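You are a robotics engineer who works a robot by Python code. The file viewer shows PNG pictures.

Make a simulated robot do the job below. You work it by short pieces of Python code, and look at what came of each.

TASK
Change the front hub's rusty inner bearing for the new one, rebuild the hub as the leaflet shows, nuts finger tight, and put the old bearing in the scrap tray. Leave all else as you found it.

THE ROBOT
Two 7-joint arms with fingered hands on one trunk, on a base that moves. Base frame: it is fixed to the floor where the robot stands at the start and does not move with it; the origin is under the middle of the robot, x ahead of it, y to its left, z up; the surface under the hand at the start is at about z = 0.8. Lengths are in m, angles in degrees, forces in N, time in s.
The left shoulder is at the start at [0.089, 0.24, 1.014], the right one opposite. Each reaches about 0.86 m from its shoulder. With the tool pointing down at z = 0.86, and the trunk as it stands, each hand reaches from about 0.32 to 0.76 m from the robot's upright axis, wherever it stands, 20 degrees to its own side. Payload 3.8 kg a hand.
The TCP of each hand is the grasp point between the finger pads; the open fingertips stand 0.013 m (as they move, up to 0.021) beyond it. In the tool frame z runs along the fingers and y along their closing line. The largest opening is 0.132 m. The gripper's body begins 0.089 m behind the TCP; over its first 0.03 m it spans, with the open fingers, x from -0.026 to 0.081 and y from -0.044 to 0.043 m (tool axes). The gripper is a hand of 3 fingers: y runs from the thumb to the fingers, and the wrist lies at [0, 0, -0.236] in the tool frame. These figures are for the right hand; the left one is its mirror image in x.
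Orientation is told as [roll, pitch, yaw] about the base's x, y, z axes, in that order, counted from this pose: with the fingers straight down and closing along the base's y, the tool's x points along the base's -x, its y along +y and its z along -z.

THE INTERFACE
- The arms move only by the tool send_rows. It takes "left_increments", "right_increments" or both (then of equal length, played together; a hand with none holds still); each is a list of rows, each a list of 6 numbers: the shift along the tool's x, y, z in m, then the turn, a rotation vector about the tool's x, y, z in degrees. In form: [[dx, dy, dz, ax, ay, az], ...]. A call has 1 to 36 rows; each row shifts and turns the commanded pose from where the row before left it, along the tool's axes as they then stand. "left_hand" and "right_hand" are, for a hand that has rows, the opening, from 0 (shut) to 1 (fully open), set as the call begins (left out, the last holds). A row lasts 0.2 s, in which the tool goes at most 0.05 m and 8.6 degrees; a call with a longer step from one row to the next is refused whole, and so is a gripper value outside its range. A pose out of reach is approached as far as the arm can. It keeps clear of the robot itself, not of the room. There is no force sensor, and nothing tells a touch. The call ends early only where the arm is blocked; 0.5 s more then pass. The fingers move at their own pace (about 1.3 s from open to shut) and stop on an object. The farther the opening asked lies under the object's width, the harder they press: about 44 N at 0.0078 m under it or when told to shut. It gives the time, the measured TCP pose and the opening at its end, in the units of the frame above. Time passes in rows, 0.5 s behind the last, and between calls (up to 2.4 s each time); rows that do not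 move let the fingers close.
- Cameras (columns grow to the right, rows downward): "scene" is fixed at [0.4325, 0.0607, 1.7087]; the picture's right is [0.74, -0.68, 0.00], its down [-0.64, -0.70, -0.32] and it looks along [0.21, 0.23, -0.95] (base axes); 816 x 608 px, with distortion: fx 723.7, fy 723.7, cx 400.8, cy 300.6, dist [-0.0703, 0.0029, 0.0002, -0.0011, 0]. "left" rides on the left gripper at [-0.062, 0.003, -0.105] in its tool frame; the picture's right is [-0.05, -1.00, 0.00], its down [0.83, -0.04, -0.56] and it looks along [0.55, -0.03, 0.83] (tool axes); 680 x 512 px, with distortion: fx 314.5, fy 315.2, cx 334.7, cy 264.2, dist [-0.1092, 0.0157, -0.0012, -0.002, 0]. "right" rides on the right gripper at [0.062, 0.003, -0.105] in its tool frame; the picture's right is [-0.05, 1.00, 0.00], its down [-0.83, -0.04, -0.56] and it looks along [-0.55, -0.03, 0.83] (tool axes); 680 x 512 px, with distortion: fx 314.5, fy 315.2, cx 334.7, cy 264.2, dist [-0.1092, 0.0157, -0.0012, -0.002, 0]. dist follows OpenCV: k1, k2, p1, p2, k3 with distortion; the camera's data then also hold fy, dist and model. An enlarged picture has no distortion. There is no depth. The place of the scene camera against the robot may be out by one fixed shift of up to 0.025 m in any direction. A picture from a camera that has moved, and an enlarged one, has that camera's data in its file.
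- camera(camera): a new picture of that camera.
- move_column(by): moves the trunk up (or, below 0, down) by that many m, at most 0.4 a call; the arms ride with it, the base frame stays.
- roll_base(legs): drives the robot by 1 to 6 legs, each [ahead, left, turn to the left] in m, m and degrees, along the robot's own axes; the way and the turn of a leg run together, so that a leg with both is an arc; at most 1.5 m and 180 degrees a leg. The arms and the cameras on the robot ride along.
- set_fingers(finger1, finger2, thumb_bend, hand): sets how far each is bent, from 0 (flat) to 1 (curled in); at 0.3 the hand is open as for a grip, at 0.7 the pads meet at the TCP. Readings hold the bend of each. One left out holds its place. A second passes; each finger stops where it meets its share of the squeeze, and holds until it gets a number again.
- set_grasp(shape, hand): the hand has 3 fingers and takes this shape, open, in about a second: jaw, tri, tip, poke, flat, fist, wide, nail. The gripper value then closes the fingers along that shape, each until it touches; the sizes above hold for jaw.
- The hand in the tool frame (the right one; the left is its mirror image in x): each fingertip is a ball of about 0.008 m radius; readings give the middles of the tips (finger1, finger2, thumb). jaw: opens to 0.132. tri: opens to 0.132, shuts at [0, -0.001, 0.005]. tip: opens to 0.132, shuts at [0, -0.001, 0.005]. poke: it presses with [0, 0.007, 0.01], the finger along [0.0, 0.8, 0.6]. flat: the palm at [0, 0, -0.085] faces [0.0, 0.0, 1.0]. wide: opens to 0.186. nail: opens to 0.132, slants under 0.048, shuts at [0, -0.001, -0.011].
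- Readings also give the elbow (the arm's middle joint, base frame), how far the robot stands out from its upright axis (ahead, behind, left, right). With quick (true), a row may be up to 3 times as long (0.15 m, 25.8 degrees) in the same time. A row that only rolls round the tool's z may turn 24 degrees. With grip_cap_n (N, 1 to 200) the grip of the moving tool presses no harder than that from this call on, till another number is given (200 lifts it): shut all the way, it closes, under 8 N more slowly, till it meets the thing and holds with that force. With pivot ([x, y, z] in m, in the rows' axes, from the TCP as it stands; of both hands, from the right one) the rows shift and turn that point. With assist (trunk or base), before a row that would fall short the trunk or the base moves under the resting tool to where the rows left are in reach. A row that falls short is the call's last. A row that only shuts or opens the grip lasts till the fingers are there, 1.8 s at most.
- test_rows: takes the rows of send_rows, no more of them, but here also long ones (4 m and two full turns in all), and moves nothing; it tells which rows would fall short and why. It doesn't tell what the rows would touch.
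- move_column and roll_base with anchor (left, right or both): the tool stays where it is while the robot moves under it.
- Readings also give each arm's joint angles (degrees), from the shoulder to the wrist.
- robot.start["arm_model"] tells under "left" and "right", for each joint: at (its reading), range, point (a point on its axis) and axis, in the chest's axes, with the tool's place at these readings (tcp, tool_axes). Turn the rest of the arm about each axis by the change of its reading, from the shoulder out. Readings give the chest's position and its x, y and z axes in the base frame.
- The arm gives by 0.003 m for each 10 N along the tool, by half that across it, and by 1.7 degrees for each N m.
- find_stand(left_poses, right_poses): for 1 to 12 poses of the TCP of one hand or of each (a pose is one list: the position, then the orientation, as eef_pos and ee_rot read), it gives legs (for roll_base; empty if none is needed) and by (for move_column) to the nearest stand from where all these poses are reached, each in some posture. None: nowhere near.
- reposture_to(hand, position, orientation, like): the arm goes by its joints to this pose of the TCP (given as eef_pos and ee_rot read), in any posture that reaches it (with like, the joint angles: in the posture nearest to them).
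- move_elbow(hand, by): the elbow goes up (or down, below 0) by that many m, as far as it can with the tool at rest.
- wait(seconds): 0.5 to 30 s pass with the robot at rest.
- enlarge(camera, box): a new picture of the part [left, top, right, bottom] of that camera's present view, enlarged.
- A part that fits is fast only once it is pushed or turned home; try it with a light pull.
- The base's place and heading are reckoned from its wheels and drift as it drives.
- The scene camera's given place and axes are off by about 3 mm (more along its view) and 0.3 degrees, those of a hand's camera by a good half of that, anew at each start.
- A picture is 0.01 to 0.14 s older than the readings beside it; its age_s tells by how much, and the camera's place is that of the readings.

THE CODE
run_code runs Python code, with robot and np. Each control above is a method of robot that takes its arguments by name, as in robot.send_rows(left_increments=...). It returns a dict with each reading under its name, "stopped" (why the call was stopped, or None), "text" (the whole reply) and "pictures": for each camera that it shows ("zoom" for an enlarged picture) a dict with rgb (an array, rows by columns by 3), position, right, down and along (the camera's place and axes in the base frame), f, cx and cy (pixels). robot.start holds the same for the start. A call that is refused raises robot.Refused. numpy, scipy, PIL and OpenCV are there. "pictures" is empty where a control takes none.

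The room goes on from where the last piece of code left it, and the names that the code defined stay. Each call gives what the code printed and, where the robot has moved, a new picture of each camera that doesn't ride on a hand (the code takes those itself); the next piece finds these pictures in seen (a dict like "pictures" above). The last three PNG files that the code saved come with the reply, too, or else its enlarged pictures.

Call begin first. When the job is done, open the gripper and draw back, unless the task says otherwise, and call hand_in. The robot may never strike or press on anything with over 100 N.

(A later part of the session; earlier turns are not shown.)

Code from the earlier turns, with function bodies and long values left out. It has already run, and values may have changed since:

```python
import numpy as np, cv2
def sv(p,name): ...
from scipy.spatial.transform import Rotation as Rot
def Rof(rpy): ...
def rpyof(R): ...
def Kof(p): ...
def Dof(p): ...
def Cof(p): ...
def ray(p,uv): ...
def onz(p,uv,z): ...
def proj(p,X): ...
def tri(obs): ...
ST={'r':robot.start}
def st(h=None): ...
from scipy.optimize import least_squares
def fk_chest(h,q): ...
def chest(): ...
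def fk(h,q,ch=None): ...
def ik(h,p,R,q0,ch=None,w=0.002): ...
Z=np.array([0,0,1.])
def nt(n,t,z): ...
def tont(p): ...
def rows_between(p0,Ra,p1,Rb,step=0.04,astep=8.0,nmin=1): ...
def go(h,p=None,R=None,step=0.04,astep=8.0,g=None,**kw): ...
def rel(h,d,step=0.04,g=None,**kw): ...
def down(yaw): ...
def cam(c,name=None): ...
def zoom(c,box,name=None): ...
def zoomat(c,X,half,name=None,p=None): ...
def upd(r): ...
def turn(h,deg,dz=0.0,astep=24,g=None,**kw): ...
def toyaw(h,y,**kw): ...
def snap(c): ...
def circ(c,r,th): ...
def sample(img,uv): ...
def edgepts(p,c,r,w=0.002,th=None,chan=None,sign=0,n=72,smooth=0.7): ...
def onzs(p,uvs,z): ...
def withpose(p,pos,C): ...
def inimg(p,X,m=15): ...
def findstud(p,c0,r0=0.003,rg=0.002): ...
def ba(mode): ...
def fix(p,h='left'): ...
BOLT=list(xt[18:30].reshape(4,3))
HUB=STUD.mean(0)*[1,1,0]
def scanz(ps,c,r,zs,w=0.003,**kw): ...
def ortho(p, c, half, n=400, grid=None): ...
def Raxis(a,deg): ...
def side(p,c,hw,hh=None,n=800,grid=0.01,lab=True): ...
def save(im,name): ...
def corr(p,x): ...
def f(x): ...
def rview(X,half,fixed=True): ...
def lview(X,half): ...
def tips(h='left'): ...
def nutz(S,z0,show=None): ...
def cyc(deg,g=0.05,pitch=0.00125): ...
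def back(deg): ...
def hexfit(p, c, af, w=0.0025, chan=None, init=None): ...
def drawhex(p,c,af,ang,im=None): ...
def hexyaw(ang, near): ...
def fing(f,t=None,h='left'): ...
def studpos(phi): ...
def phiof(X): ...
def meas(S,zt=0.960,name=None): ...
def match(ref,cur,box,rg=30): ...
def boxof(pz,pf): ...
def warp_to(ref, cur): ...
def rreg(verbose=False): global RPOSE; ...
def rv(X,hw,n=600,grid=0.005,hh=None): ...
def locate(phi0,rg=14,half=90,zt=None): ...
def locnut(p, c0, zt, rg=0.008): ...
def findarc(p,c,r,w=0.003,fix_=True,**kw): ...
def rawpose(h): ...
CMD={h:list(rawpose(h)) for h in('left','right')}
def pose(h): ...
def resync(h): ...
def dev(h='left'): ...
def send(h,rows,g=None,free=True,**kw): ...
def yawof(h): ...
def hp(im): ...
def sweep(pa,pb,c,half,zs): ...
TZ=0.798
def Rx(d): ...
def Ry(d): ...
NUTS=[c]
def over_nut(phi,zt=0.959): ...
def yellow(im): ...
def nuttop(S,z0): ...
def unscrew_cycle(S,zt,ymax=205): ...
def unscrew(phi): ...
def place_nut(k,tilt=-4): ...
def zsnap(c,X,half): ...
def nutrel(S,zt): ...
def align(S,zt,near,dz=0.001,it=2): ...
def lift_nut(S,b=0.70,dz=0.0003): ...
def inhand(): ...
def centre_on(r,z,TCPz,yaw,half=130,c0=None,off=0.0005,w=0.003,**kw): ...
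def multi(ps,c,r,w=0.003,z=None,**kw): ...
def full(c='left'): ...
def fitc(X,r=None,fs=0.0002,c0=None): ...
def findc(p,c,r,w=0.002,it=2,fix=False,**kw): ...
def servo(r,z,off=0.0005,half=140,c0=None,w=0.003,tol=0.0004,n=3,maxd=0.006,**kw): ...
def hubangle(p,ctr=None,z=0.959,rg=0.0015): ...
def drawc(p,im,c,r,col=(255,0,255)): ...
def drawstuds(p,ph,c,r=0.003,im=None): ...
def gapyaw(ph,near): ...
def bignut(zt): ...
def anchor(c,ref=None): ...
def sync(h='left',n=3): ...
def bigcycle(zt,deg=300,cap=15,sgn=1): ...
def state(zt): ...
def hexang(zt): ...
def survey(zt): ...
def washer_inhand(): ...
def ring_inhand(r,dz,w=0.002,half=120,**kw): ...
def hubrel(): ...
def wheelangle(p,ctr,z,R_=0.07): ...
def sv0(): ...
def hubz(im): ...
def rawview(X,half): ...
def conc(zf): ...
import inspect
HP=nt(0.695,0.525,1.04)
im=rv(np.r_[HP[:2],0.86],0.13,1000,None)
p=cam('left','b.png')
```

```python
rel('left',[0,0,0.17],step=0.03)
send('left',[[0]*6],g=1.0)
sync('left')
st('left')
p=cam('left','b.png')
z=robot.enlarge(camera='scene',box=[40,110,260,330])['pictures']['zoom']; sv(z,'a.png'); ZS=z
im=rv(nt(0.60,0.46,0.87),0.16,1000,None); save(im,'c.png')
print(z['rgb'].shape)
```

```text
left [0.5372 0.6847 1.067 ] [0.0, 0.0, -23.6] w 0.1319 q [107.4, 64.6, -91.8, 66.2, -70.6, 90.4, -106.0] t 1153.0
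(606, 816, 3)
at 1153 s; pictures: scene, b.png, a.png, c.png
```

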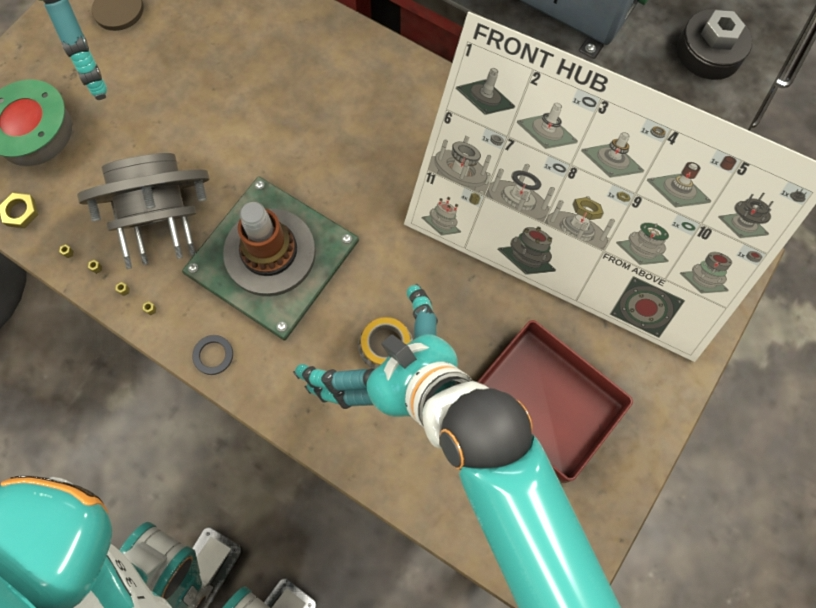

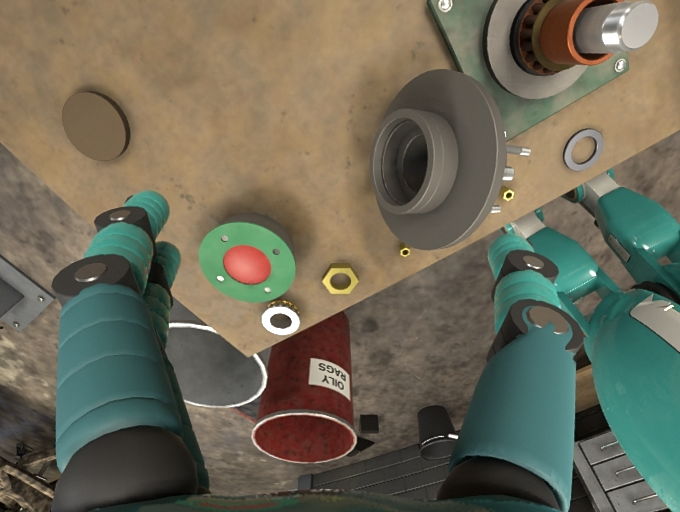

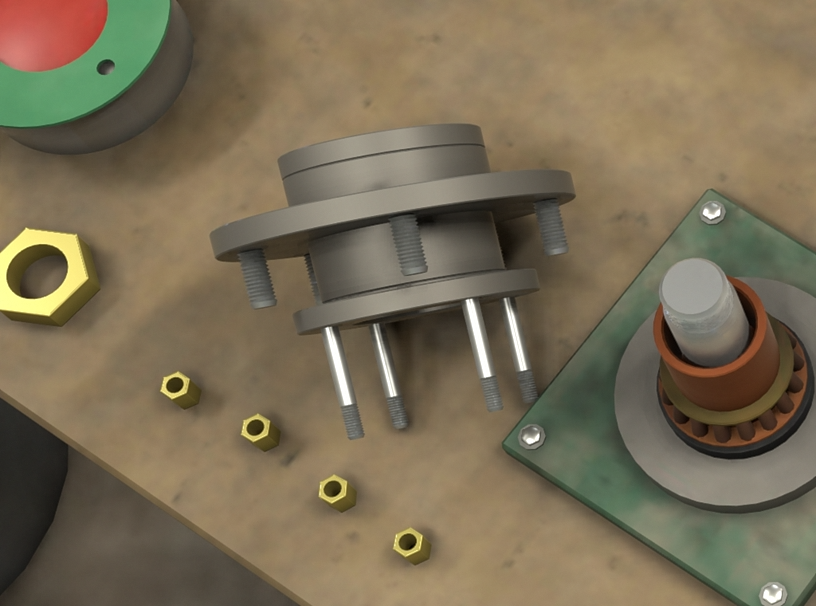

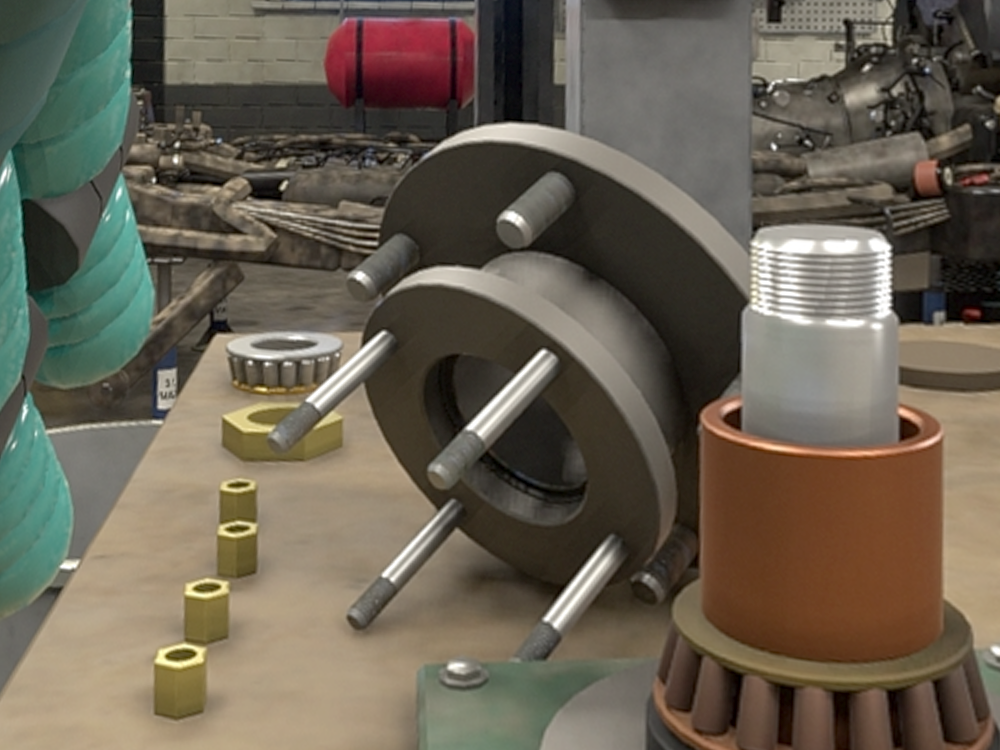

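```python
pl=full('left'); 
c0=nt(0.60,0.46,0.87); pr=rview(c0,200)
def sidept(p,c,hw,n,u,v):
    hh=hw*0.75; m=int(n*0.75); d=c-np.array(p['position']); d[2]=0; d/=np.linalg.norm(d); rt=np.cross(d,Z)
    return c+(hh-2*hh*v/(m-1))*Z+(-hw+2*hw*u/(n-1))*rt
ZB=0.826
def hubmodel(ws=0):
    M={}
    M['circles']=[(0.042,ZB),(0.083,0.851),(0.083,0.863),(0.0557,0.898),(0.0557,0.907),(0.031,0.907)]
    return M
def hub_pts(P,Rm,r,z,th): # P: point on axis at assembled z=0.857 ; Rm: hub axes
    th=np.atleast_1d(th); return P+(np.c_[r*np.cos(th),r*np.sin(th),np.full(len(th),z-0.857)])@Rm.T
def drawhub(p,P,Rm,ws,im=None):
    im=p['rgb'].copy() if im is None else im
    def pl_(X,col):
        uv=proj(p,X); cv2.polylines(im,[np.round(uv*16).astype(np.int32)],False,col,1,cv2.LINE_AA,4)
    th=np.linspace(0,2*np.pi,70)
    for r,z in hubmodel()['circles']: pl_(hub_pts(P,Rm,r,z,th),(255,0,255))
    for k in range(4):
        a=np.radians(45+90*k); pl_(np.r_[hub_pts(P,Rm,0.046,0.907,a),hub_pts(P,Rm,0.046,0.959,a)],(0,255,0))
    for k in range(5):
        a=np.radians(ws+72*k); pl_(np.r_[hub_pts(P,Rm,0.07,0.863,a),hub_pts(P,Rm,0.07,0.888,a)],(255,255,0))
    return im
def hubR(az,el,roll):
    zz=np.array([np.cos(np.radians(az))*np.cos(np.radians(el)),np.sin(np.radians(az))*np.cos(np.radians(el)),np.sin(np.radians(el))])
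    y=np.cross(zz,Z); y/=np.linalg.norm(y); x=np.cross(y,zz)   # x = up in flange plane
    return np.c_[x,y,zz]@Rot.from_euler('z',roll,degrees=True).as_matrix()
R0=hubR(236,-26,0); print(R0)
obsR={'uL':(278,440),'uR':(441,473),'lL':(357,617)}
obsR={k:proj(pr,sidept(pr,c0,0.16,1000,*v))[0] for k,v in obsR.items()}
obsS={'uL':(356,435),'uR':(495,407),'lL':(400,424),'lR':(531,398)}
for k in obsR: print(k,tri([(pr,obsR[k]),(ZS,obsS[k])]))
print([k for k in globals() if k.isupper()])
```

```text
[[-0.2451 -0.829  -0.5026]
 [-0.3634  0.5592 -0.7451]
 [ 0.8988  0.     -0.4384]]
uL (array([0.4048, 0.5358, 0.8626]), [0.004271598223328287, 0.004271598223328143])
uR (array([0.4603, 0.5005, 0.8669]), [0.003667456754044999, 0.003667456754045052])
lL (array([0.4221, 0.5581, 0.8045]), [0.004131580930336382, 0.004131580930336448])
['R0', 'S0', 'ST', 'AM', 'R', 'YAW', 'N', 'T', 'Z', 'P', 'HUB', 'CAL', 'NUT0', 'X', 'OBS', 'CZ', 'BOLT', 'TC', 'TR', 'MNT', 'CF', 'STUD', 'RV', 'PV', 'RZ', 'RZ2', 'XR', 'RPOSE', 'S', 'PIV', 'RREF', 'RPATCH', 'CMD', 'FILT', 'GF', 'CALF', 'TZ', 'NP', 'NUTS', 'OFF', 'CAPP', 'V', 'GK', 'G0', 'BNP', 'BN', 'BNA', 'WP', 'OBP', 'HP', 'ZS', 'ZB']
at 1153 s; pictures: 2119_zoom.png
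```

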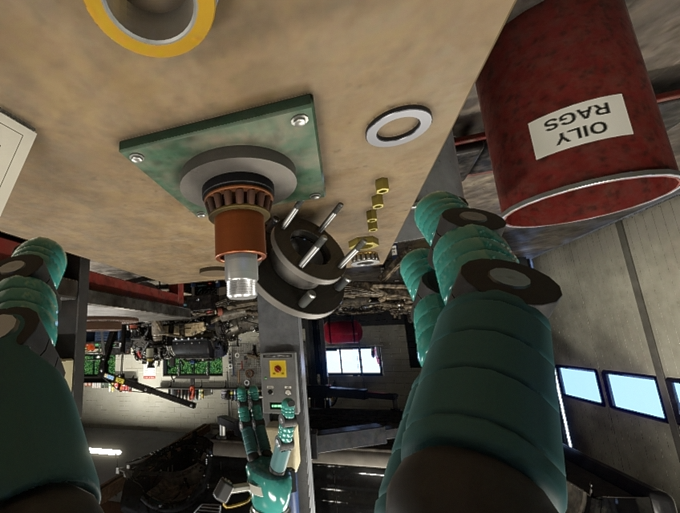

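```python
print(BOLT,NUTS)
kn=[(np.r_[HUB[:2],0.9375],(693,287))]+[(np.r_[NUTS[i][:2],0.812],uv) for i,uv in enumerate([(176,384),(256,426),(333,488),(408,540)])]
def shifted(p,s):
    q=dict(p); q['position']=np.array(p['position'])+s; return q
s=least_squares(lambda s: np.concatenate([proj(shifted(ZS,s),X)[0]-uv for X,uv in kn]+[s*100]),np.zeros(3)); print(s.x,s.fun.round(1)); SSH=s.x
ZS2=shifted(ZS,SSH)
for k in obsR: print(k,tri([(pr,obsR[k]),(ZS2,obsS[k])]))
ang={'uL':None}
def res(x):
    P=x[:3]; Rm=hubR(*x[3:6]); out=[]
    A={'uL':-45,'uR':45,'lL':-135,'lR':135}
    A={k:-v for k,v in A.items()} if FLIP else A
    for k,uv in obsR.items(): out+=list((proj(pr,hub_pts(P,Rm,0.046,0.958,np.radians(A[k])))[0]-uv)*3)
    for k,uv in obsS.items(): out+=list(proj(ZS2,hub_pts(P,Rm,0.046,0.958,np.radians(A[k])))[0]-uv)
    for k,uv in {'uL':(331,328),'uR':(472,301)}.items(): out+=list(proj(ZS2,hub_pts(P,Rm,0.046,0.907,np.radians(A[k])))[0]-uv)
    low=hub_pts(P,Rm,0.083,0.863,np.linspace(0,6.28,100))[:,2].min(); out.append((low-TZ)*3000)
    return np.array(out)
for FLIP in (False,True):
    s=least_squares(res,[0.49,0.61,0.875,236,-26,0],x_scale=[.01,.01,.01,5,5,5]); print(FLIP,s.x,s.cost)
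    if s.cost<500: HX=s.x
P=HX[:3]; Rm=hubR(*HX[3:6]); print(tont(P))
save(drawhub(ZS2,P,Rm,0),'a.png'); save(cv2.resize(drawhub(pl,P,Rm,0),None,fx=1.5,fy=1.5),'b.png')
```

```text
[array([0.5026, 0.3687, 0.8131]), array([0.6451, 0.4025, 0.8097]), array([0.6099, 0.5455, 0.8134]), array([0.468 , 0.5107, 0.8128])] [array([0.3561, 0.6506, 0.812 ]), array([0.3723, 0.606 , 0.812 ]), array([0.3805, 0.5533, 0.812 ]), array([0.3903, 0.5077, 0.812 ])]
[ 0.0055  0.0123 -0.0103] [-0.6 -0.7  1.1 -0.9  0.7 -1.3  0.7  0.9 -1.7  2.   0.5  1.2 -1. ]
uL (array([0.4071, 0.5409, 0.8622]), [0.0004153202910493422, 0.00041532029104935394])
uR (array([0.4623, 0.5069, 0.8657]), [0.0003192440268231872, 0.0003192440268232365])
lL (array([0.4243, 0.564 , 0.8031]), [0.000428941283914726, 0.00042894128391474725])
False [  0.5145   0.5776   0.8789 204.381  -35.7162  90.9326] 15455.137013123089
True [  0.4898   0.6138   0.8765 239.4118 -24.8928   3.0903] 26.674960238482917
[0.6303 0.4683 0.8765]
at 1153 s; pictures: a.png, b.png
```

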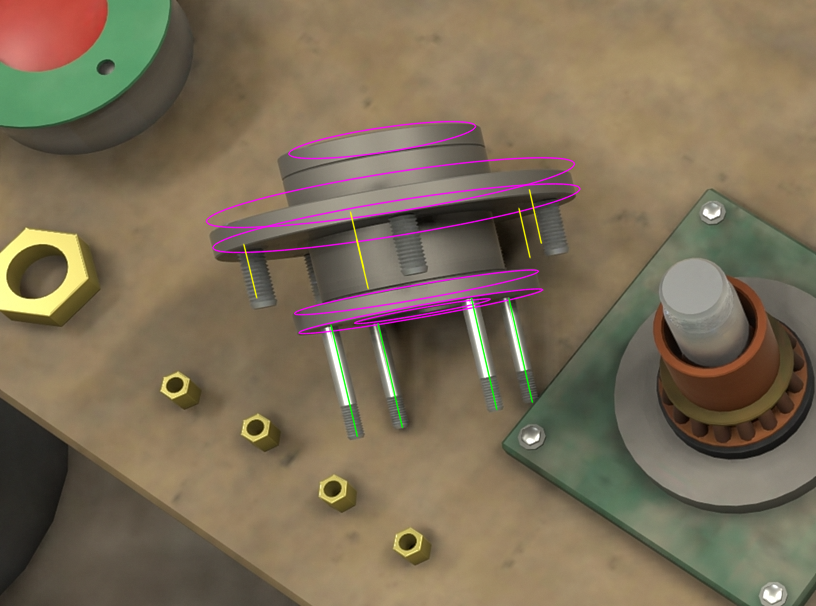

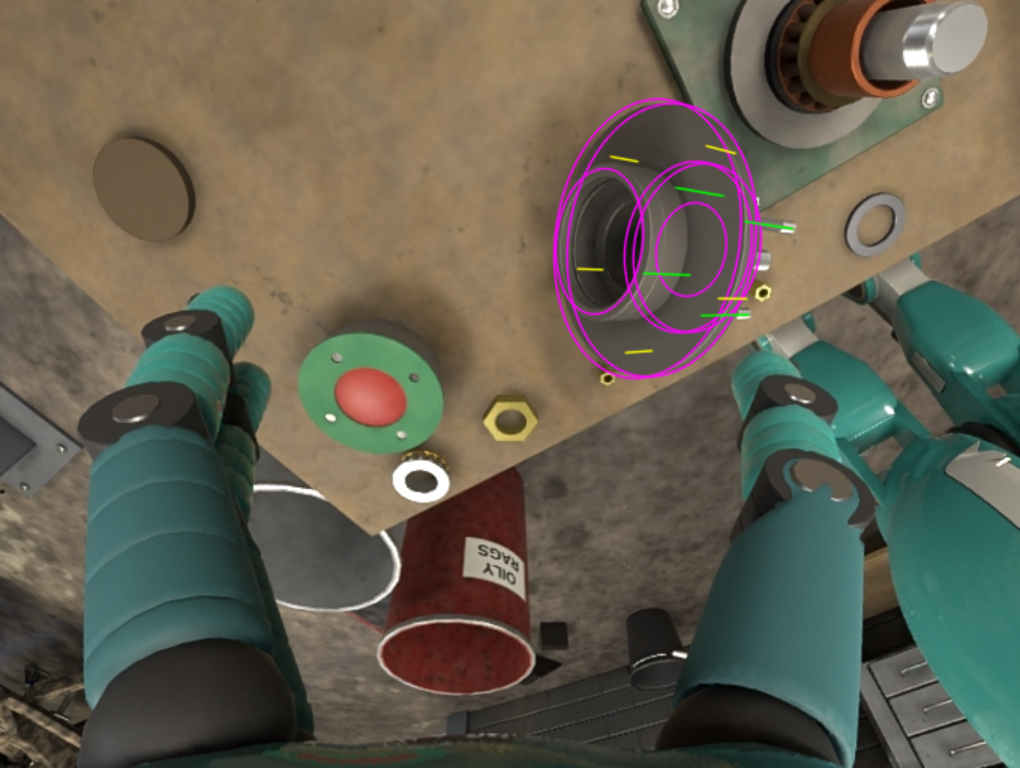

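```python
go('left',np.r_[HUB[:2],1.03],down(20),step=0.03)
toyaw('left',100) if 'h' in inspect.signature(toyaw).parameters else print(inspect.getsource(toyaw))
st('left')
ims=[]
for g in [1.0,0.7,0.4,0.09]:
    send('left',[[0]*6],g=g); tips()
    ims.append(rv(pose('left')[0]+Z*0.04,0.11,700,0.01))
save(np.vstack([np.hstack(ims[:2]),np.hstack(ims[2:])]),'a.png')
```

```text
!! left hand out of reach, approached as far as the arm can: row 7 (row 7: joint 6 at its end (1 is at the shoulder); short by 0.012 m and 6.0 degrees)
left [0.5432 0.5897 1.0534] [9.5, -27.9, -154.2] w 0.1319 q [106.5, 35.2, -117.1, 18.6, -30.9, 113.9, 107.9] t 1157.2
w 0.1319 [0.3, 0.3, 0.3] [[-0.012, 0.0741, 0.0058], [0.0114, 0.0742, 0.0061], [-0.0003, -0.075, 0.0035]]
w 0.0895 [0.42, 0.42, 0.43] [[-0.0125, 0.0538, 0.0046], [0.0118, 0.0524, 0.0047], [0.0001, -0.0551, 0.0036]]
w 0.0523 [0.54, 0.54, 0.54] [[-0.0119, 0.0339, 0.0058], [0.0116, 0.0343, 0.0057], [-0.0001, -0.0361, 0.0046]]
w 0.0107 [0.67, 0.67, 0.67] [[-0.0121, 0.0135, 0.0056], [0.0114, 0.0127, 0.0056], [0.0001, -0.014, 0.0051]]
at 1162 s; pictures: scene, a.png
```

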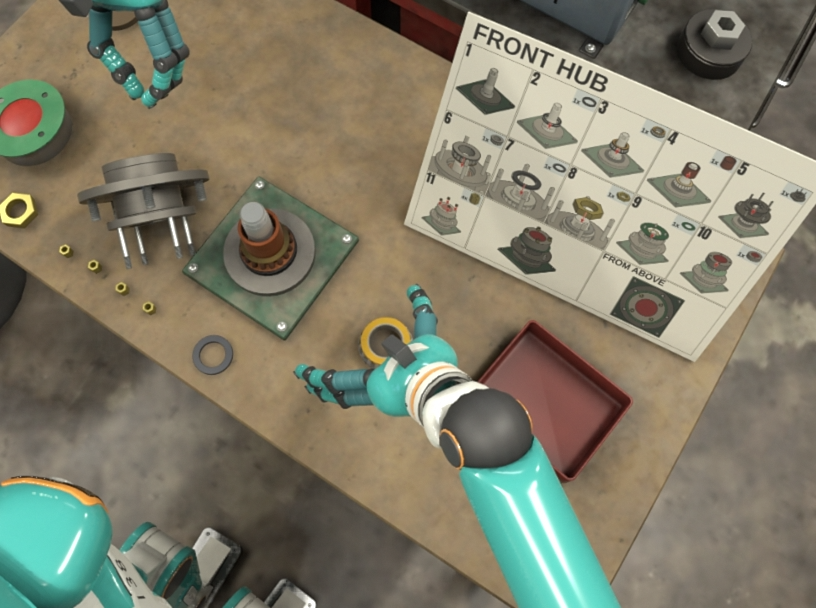

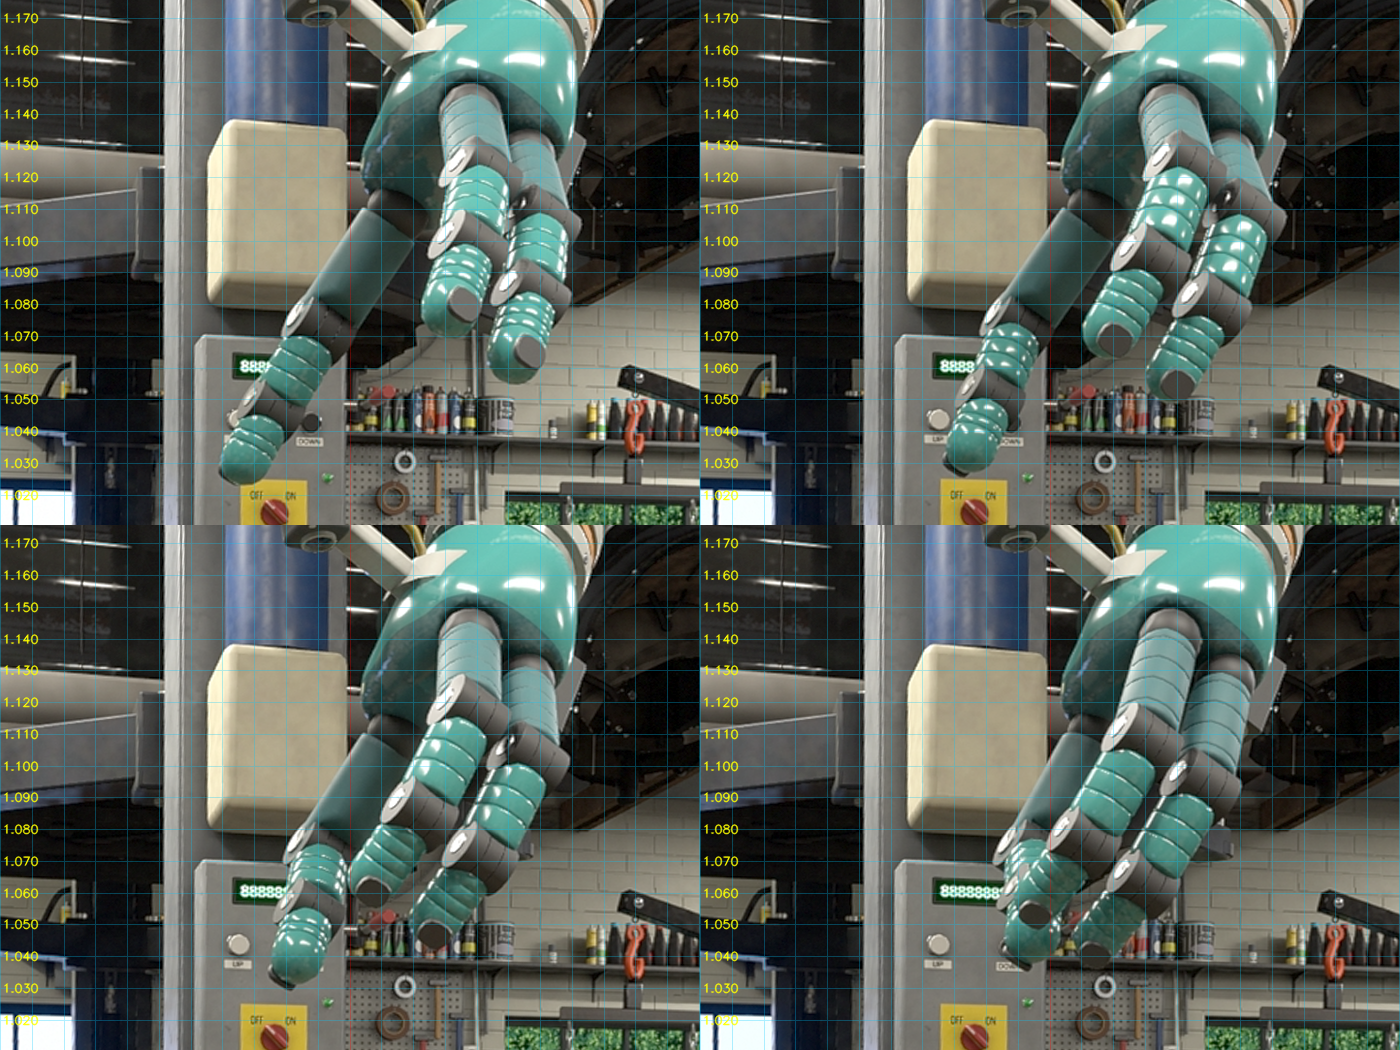

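```python
R0=np.diag([-1.,1.,-1.])
import types,dis
used={}
def names(co):
    out={i.argval for i in dis.get_instructions(co) if i.opname=='LOAD_GLOBAL'}
    for c in co.co_consts:
        if isinstance(c,types.CodeType): out|=names(c)
    return out
for k,f in list(globals().items()):
    if isinstance(f,types.FunctionType) and f.__globals__ is globals():
        for n_ in names(f.__code__):
            if n_ in globals() and not callable(globals()[n_]) and not isinstance(globals()[n_],types.ModuleType): used.setdefault(n_,[]).append(k)
for k,v in used.items(): print(k,v[:6])
resync('left'); print(CMD['left'], ST['r']['left_ee_rot'])
print(CMD['right'][1]-rawpose('right')[1])
```

```text
R0 ['Rof', 'rpyof']
ST ['upd', 'st', 'chest', 'send', 'yawof', 'tips']
CMD ['pose', 'send', 'yawof', 'resync', 'dev', 'anchor']
AM ['fk_chest', 'ik']
T ['nt', 'tont', 'ortho', 'locnut']
Z ['nt', 'side', 'studpos', 'rreg', 'lift_nut', 'place_nut']
N ['nt', 'tont', 'ortho', 'locnut']
FILT ['send']
robot ['send', 'cam', 'zoom', 'fing', 'lift_nut', 'sync']
TC ['ba']
BOLT ['ba']
TR ['ba']
OBS ['ba']
NUT0 ['ba']
CZ ['ba']
MNT ['fix']
HUB ['scanz', 'studpos', 'phiof', 'rreg', 'locate', 'over_nut']
RPOSE ['rview', 'rv']
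PIV ['cyc', 'back', 'align', 'unscrew_cycle', 'lift_nut']
RPATCH ['rreg']
RREF ['rreg']
OFF ['align']
GF ['unscrew_cycle']
ZS2 ['res']
FLIP ['res']
pr ['res']
TZ ['res', 'place_nut']
obsS ['res']
obsR ['res']
NP ['place_nut']
NUTS ['place_nut']
ref ['hubz']
ZB ['hubmodel']
[array([0.5433, 0.5896, 1.0537]), array([[ 0.7977,  0.4949, -0.3446],
       [ 0.3805, -0.8564, -0.3492],
       [-0.4679,  0.1474, -0.8714]])] [9.6, -27.9, -154.5]
[[0. 0. 0.]
 [0. 0. 0.]
 [0. 0. 0.]]
at 1162 s; pictures: none, as the robot has not moved
```

```python
HUBP=HX.copy()
ST['bad']=False
go('left',nt(0.64,0.42,1.06),down(150),step=0.02,astep=7); st('left')
go('left',np.r_[HUB[:2],1.02],down(100),step=0.02,astep=7); sync('left'); go('left',np.r_[HUB[:2],1.015],down(100)); st('left'); print(ST['bad'])
ims=[]
for g in [0.09,0.4,0.7,1.0]:
    send('left',[[0]*6],g=g); tips()
    ims.append(rv(pose('left')[0]+Z*0.045,0.10,700,0.01))
save(np.vstack([np.hstack(ims[:2]),np.hstack(ims[2:])]),'a.png')
```

```text
left [0.5131 0.5701 1.0586] [-0.2, -0.4, 149.8] w 0.0108 q [129.5, 58.9, -122.8, 86.4, -52.5, 71.4, 80.5] t 1164.6
left [0.5555 0.4563 1.0159] [0.1, 0.0, 100.3] w 0.0108 q [121.2, 43.7, -112.1, 79.9, -56.2, 70.3, 43.6] t 1168.1
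False
w 0.0108 [0.66, 0.66, 0.67] [[-0.012, 0.0144, 0.0049], [0.0125, 0.0136, 0.0049], [0.0002, -0.0157, 0.0041]]
w 0.0515 [0.54, 0.54, 0.54] [[-0.012, 0.0335, 0.005], [0.0122, 0.0345, 0.0053], [-0.0006, -0.035, 0.0038]]
w 0.0913 [0.42, 0.42, 0.43] [[-0.0117, 0.0535, 0.0063], [0.0129, 0.0537, 0.0057], [0.0005, -0.0551, 0.0037]]
w 0.131 [0.3, 0.3, 0.3] [[-0.0121, 0.0736, 0.0054], [0.0121, 0.0741, 0.005], [0.0003, -0.0751, 0.004]]
at 1171 s; pictures: scene, a.png
```

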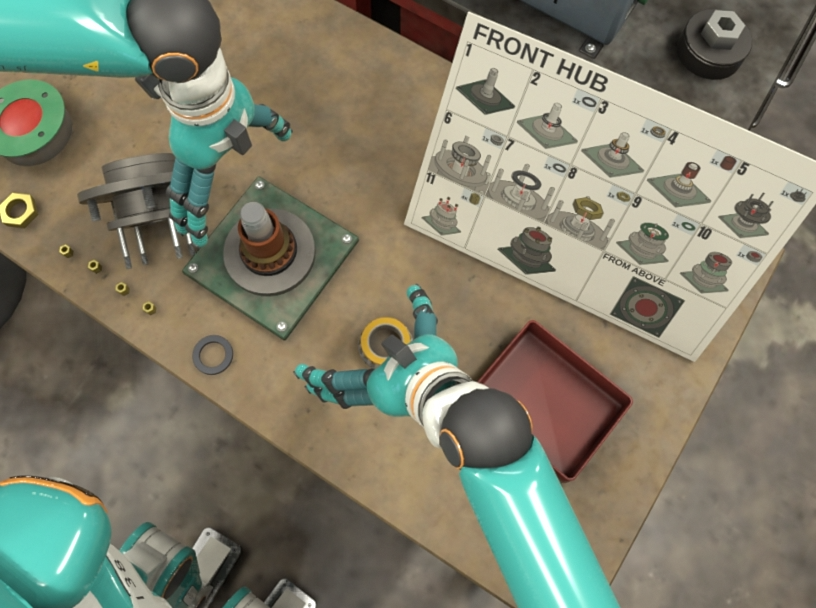

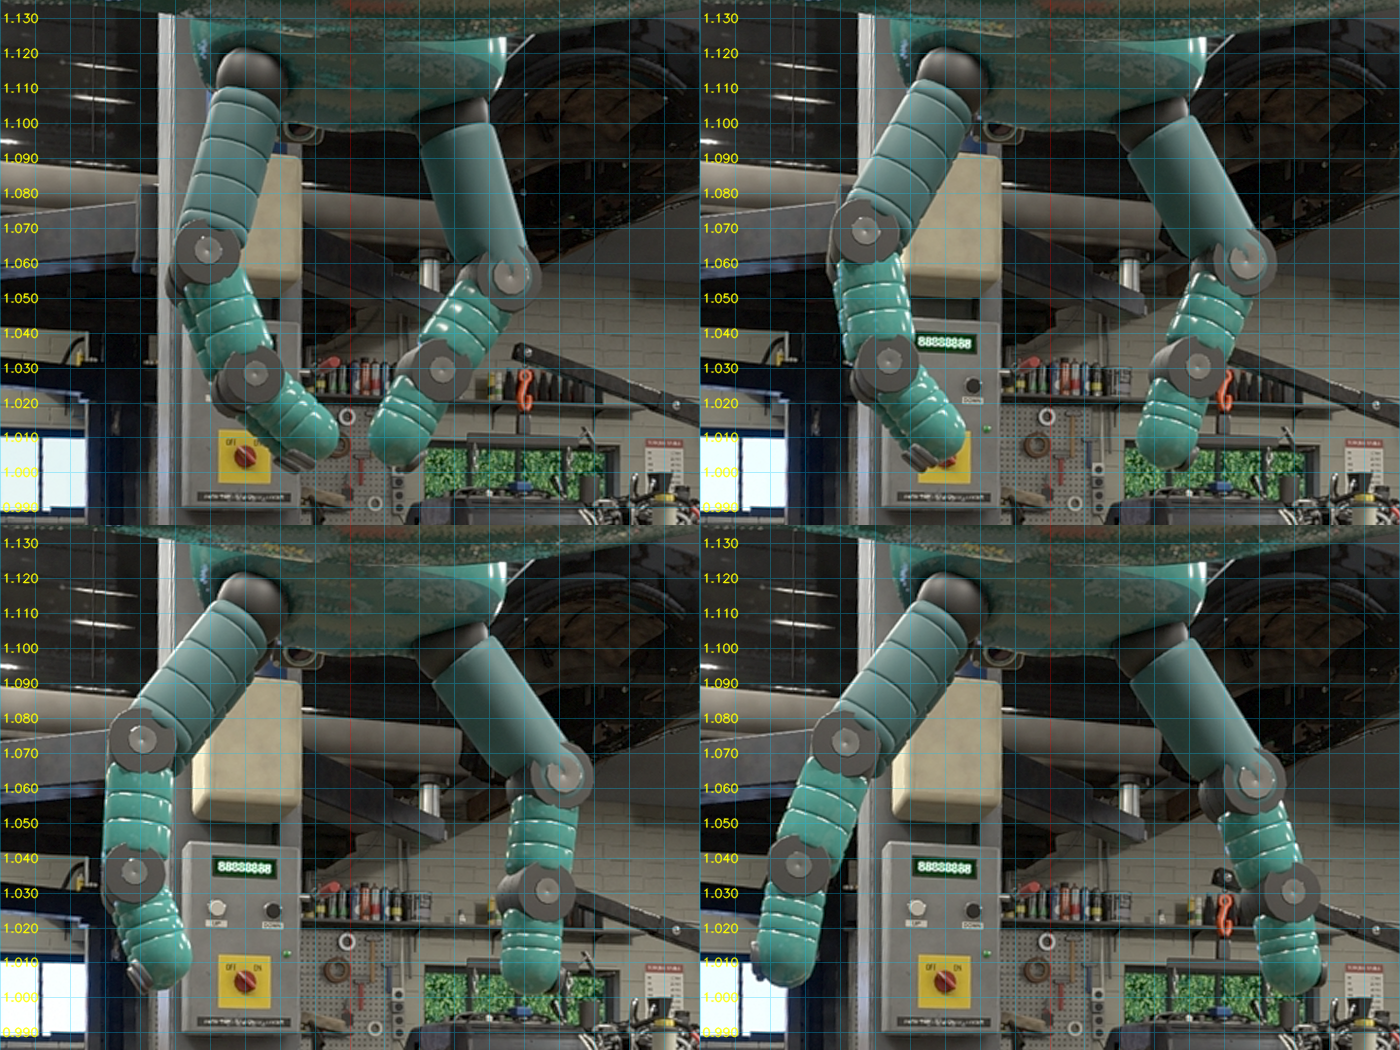

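```python
def hubmodel(): return {'circles':[(0.044,0.826),(0.082,0.8555),(0.082,0.8675),(0.0557,0.898),(0.0557,0.907),(0.031,0.907)]}
def drawhub(p,P,Rm,ws,im=None):
    im=p['rgb'].copy() if im is None else im
    def pl_(X,col):
        uv=proj(p,X); cv2.polylines(im,[np.round(uv*16).astype(np.int32)],False,col,1,cv2.LINE_AA,4)
    th=np.linspace(0,2*np.pi,70)
    for r,z in hubmodel()['circles']: pl_(hub_pts(P,Rm,r,z,th),(255,0,255))
    for k in range(4):
        a=np.radians(45+90*k); pl_(np.r_[hub_pts(P,Rm,0.046,0.907,a),hub_pts(P,Rm,0.046,0.959,a)],(0,255,0))
    for k in range(5):
        a=np.radians(ws+72*k); pl_(np.r_[hub_pts(P,Rm,0.07,0.8675,a),hub_pts(P,Rm,0.07,0.892,a)],(255,255,0))
    return im
hP=HUBP[:3].copy(); hR=hubR(*HUBP[3:6])
print('low',hub_pts(hP,hR,0.082,0.8675,np.linspace(0,6.28,100))[:,2].min())
save(drawhub(ZS2,hP,hR,15),'a.png')
# pinch pose: -9 deg in hub frame
aa=np.radians(-9); rad=hR@np.array([np.cos(aa),np.sin(aa),0])
PG=hub_pts(hP,hR,0.063,0.8615,aa)[0]; zt=-rad; yt=-hR[:,2]; RG=np.c_[np.cross(yt,zt),yt,zt]
print(PG,rpyof(RG))
def rollpose(Cc,phi,th,beta,rho=0.063):
    u=np.array([np.cos(np.radians(phi)),np.sin(np.radians(phi)),0]); t1=52.2
    def rot(v,a): a=np.radians(a); return np.array([v[0]*np.cos(a)+v[1]*np.sin(a),-v[0]*np.sin(a)+v[1]*np.cos(a)])
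    g=np.array([-0.006,0.082+rho])
    if th<=t1: q=rot(g,th)
    else:
        e=np.array([0.0295,0.038]); e1=rot(e,t1); q=e1+rot(g-e,th)
    ax=np.cross(Z,u)
    return np.r_[Cc[:2],TZ]+u*q[0]+Z*q[1], Raxis(ax,beta)@down(phi-90)
CC=nt(0.795,0.495,TZ); PHI=175
q=np.array(ST['r']['left_joint angles'])
for nm,(pp,RR) in [('pre',(PG+rad*0.06,RG)),('g',(PG,RG))]+[(th,rollpose(CC,PHI,th,min(th,45+(th-45)/3))) for th in (0,20,40,52,70,90)]:
    q,e=ik('left',pp,RR,q); print(nm,tont(pp),q.round(0),round(e,4))
```

```text
low 0.797667407917457
[0.4799 0.5843 0.9314] [ 25.0096   5.359  -28.0934]
pre [0.5997 0.4203 0.9855] [ 112.   59. -103.  112.  -96.   84.  -59.] 0.0
g [0.6132 0.4423 0.9314] [ 103.   59. -102.  109. -103.   81.  -60.] 0.0
0 [0.8006 0.493  0.943 ] [ 95.  30. -87.  11. -76.  83. -20.] 0.08
20 [0.7536 0.5099 0.9363] [ 84.  65. -78.  75. -87.  61.   8.] 0.0
40 [0.7116 0.525  0.9129] [  60.   79.  -63.  100. -109.   37.   23.] 0.0
52 [0.691  0.5325 0.892 ] [  33.   74.  -35.  104. -121.   37.   21.] 0.0001
70 [0.6666 0.5412 0.8679] [  14.   59.  -11.  106. -127.   40.    6.] 0.0001
90 [0.6491 0.5475 0.8335] [   5.   43.   -0.  104. -124.   37.  -14.] 0.0001
at 1171 s; pictures: a.png
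```

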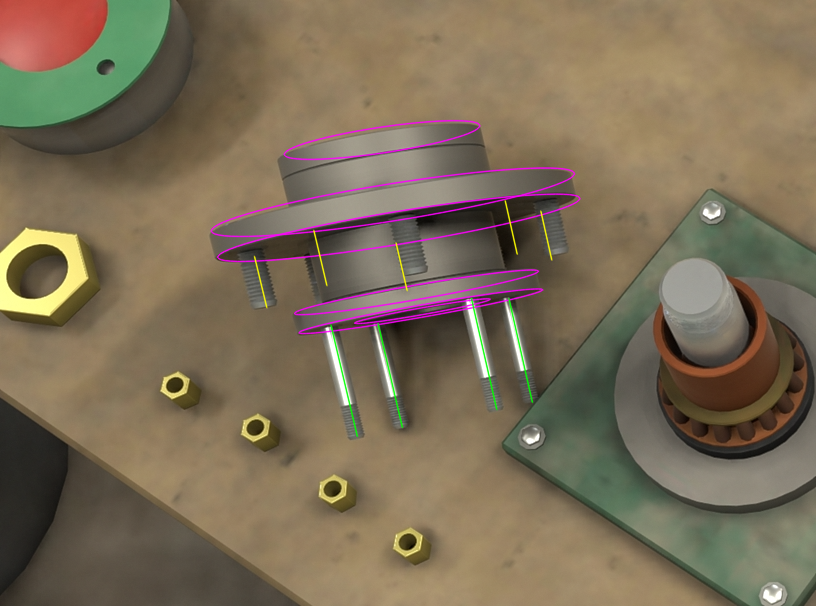

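```python
WS=-20
aa=np.radians(4); rad=hR@np.array([np.cos(aa),np.sin(aa),0])
PG=hub_pts(hP,hR,0.063,0.8615,aa)[0]; zt=-rad; yt=-hR[:,2]; RG=np.c_[np.cross(yt,zt),yt,zt]
print(PG,rpyof(RG))
ST['bad']=False
rel('left',[0,0,0.03],g=0.24); toyaw('left',-25)
go('left',PG+rad*0.085,RG,step=0.02,astep=6); sync('left')
go('left',PG+rad*0.042,RG,step=0.015); st('left'); print(ST['bad'])
p=rawview(PG,170); save(np.hstack([p['rgb'],drawhub(p,hP,hR,WS)]),'a.png')
save(rv(PG,0.11,900,None),'b.png')
```

```text
[0.4676 0.5916 0.9313] [ 25.0611  -6.4286 -33.5853]
left [0.4554 0.5803 0.9693] [25.1, -6.5, -33.6] w 0.032 q [111.9, 71.4, -107.5, 125.2, -108.5, 70.4, -56.0] t 1178.2
False
at 1178 s; pictures: scene, a.png, b.png
```

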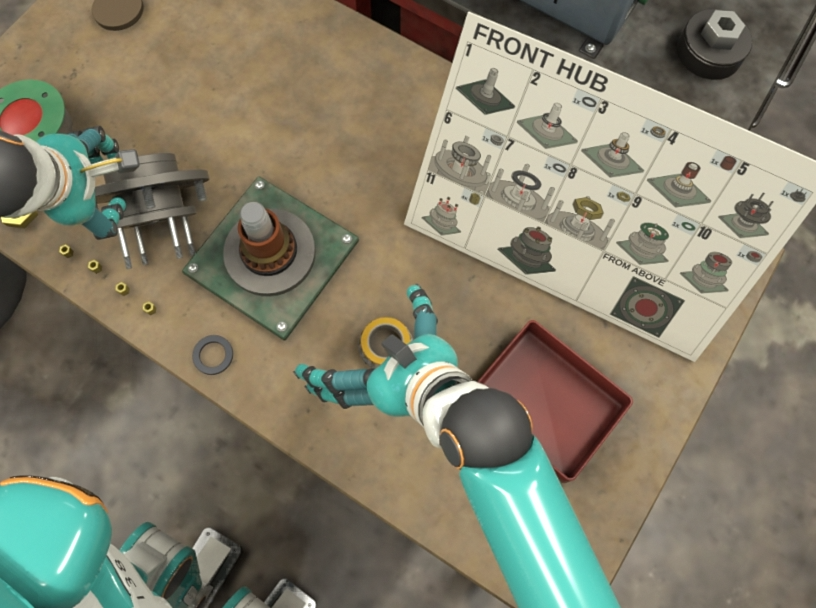

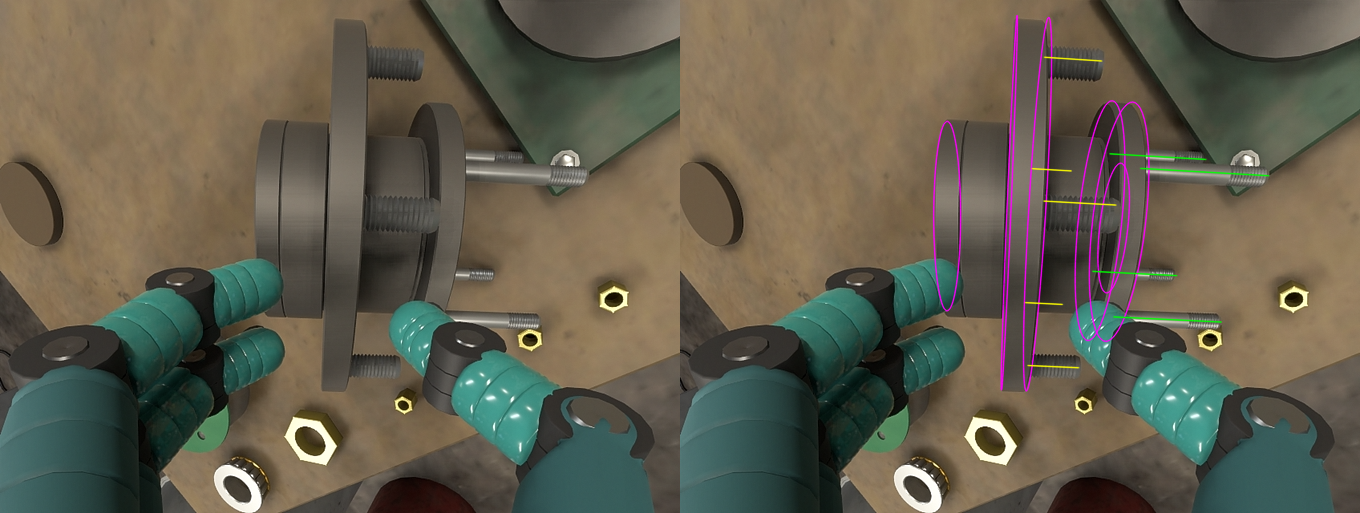

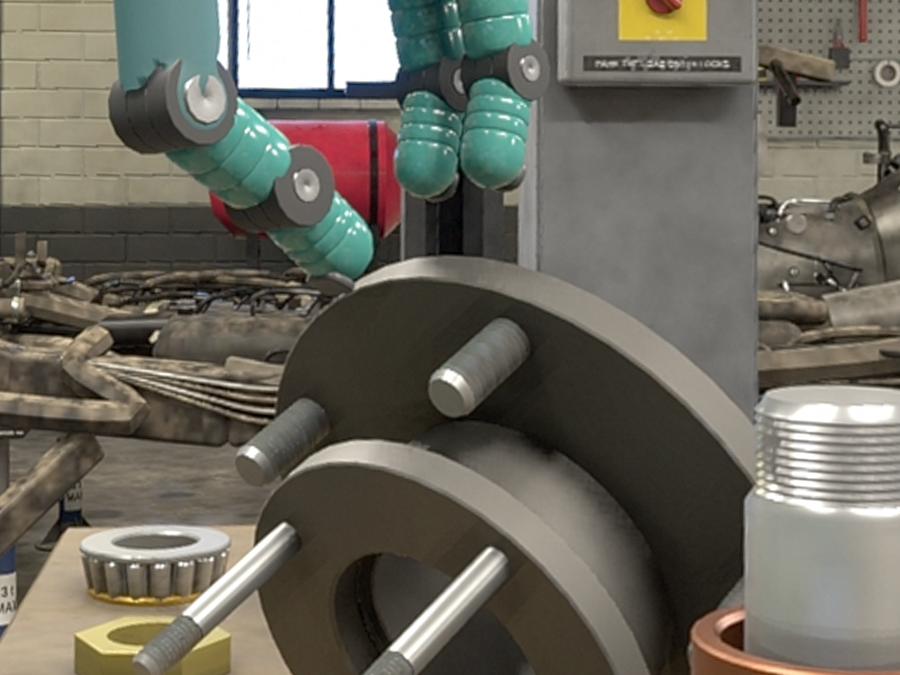

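```python
WS=-17
aa=np.radians(6); rad=hR@np.array([np.cos(aa),np.sin(aa),0])
PG=hub_pts(hP,hR,0.063,0.8620,aa)[0]; zt=-rad; yt=-hR[:,2]; RG=np.c_[np.cross(yt,zt),yt,zt]
go('left',PG+rad*0.02,RG,step=0.012); go('left',PG,RG,step=0.007); print(dev())
p=rawview(PG,170); a1=drawhub(p,hP,hR,WS)
send('left',[[0]*6],g=0.0,grip_cap_n=200); tips(); print(dev())
p=rawview(PG,170); save(np.hstack([a1,drawhub(p,hP,hR,WS)]),'a.png')
save(rv(PG,0.11,900,None),'b.png')
```

```text
[-0.0001  0.0001  0.0008]
w 0.0083 [0.69, 0.69, 0.67] [[-0.0126, 0.0107, 0.0036], [0.0117, 0.0107, 0.0051], [0.0001, -0.0107, 0.003]]
[ 0.0006 -0.0016 -0.0008]
at 1182 s; pictures: scene, a.png, b.png
```

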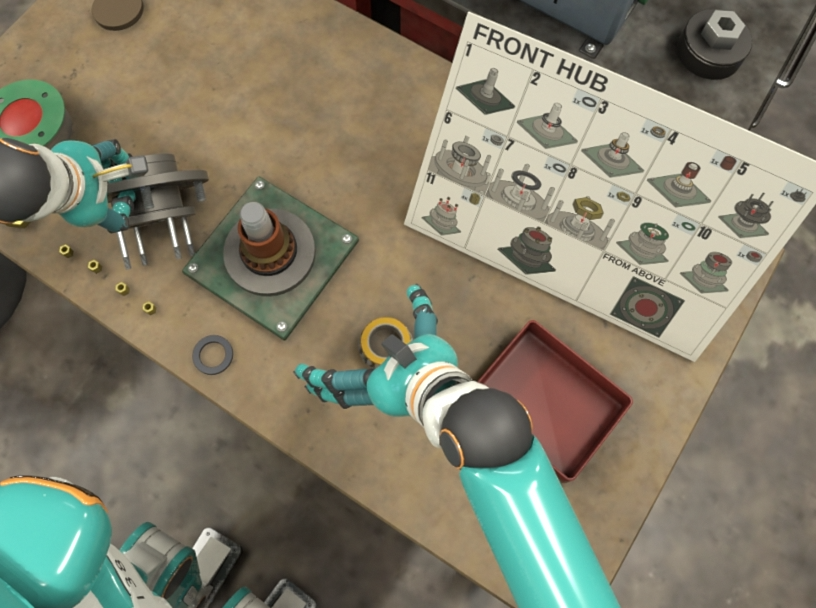

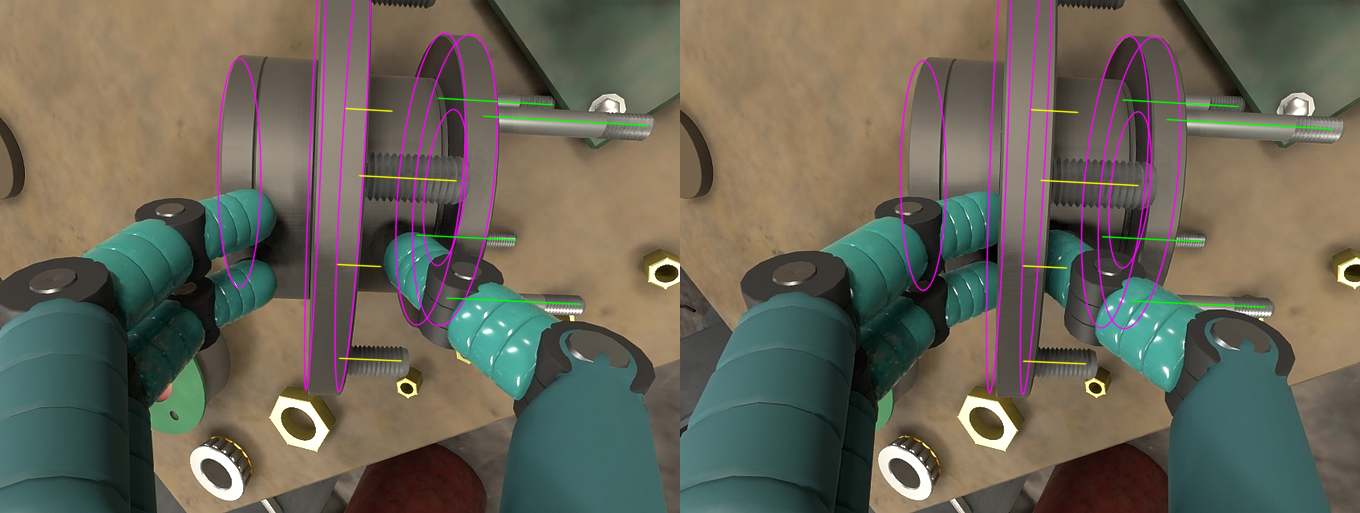

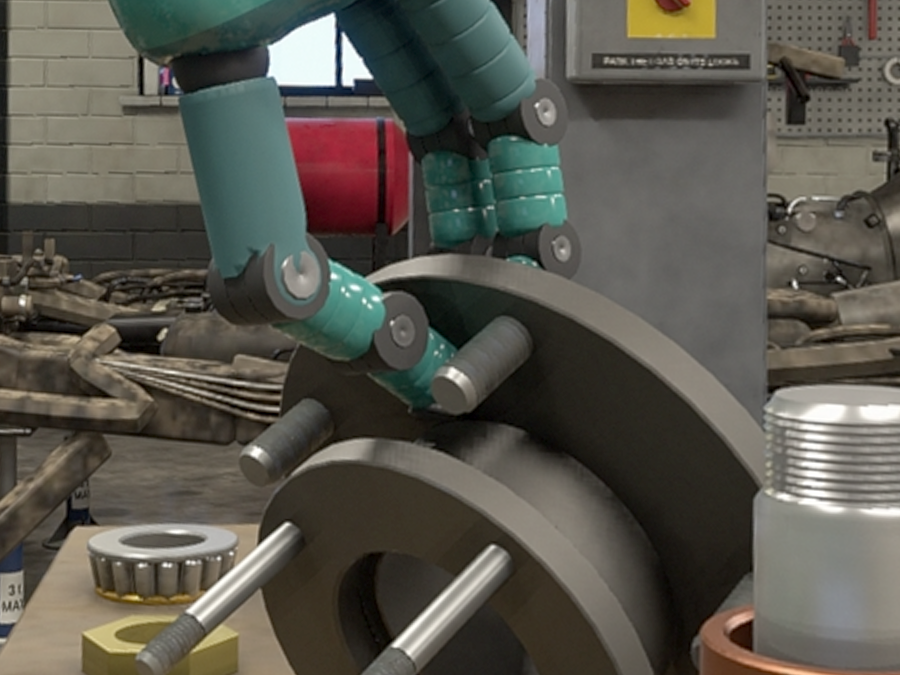

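```python
def path(h,poses,g=None,**kw):
    p0,Ra=pose(h); rows=[]
    for p1,R1 in poses:
        rows+=list(rows_between(p0,Ra,p1,R1,0.04,8.0)); p0,Ra=np.array(p1),R1
    return send(h,rows,g,**kw)
az0,el0,ro0=HUBP[3:6]
Cc0=hub_pts(hP,hubR(az0,el0,0),0.082,0.8675,np.pi)[0]; print(Cc0,tont(Cc0))
def standpose(el,ro):
    R_=hubR(az0,el,0); Cc=Cc0+np.radians(ro-ro0)*0.082*np.cross(R_[:,2],R_[:,0])
    P_=Cc+R_[:,0]*0.082-R_[:,2]*(0.8675-0.857); return P_,hubR(az0,el,ro)
def handon(P_,R_):
    rad=R_@np.array([np.cos(aa),np.sin(aa),0]); zt=-rad; yt=-R_[:,2]
    return hub_pts(P_,R_,0.063,0.8620,aa)[0],np.c_[np.cross(yt,zt),yt,zt]
ps=[]
for s_ in np.linspace(0,1,9)[1:]:
    P_,R_=standpose(el0+(-4-el0)*s_,ro0+(-6-ro0)*s_); ps.append(handon(P_,R_))
print(ps[-1][0],rpyof(ps[-1][1]))
path('left',ps,free=False); st('left'); print(dev()); tips()
hP1,hR1=P_,R_
p=rawview(pose('left')[0],190); save(drawhub(p,hP1,hR1,WS),'a.png')
save(rv(hP1,0.13,900,None),'b.png')
```

```text
[0.5025 0.6353 0.7977] [0.6481 0.4859 0.7977]
[0.5114 0.6247 0.9427] [  4.       0.     -30.5882]
left [0.512  0.6236 0.9422] [4.1, -0.1, -30.8] w 0.0083 q [104.6, 65.1, -103.9, 89.7, -76.9, 68.8, -93.9] t 1184.0
[ 0.0006 -0.0011 -0.0005]
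w 0.0083 [0.7, 0.69, 0.67] [[-0.0126, 0.0107, 0.0036], [0.0117, 0.0107, 0.0051], [0.0003, -0.0117, 0.0034]]
at 1184 s; pictures: scene, a.png, b.png
```

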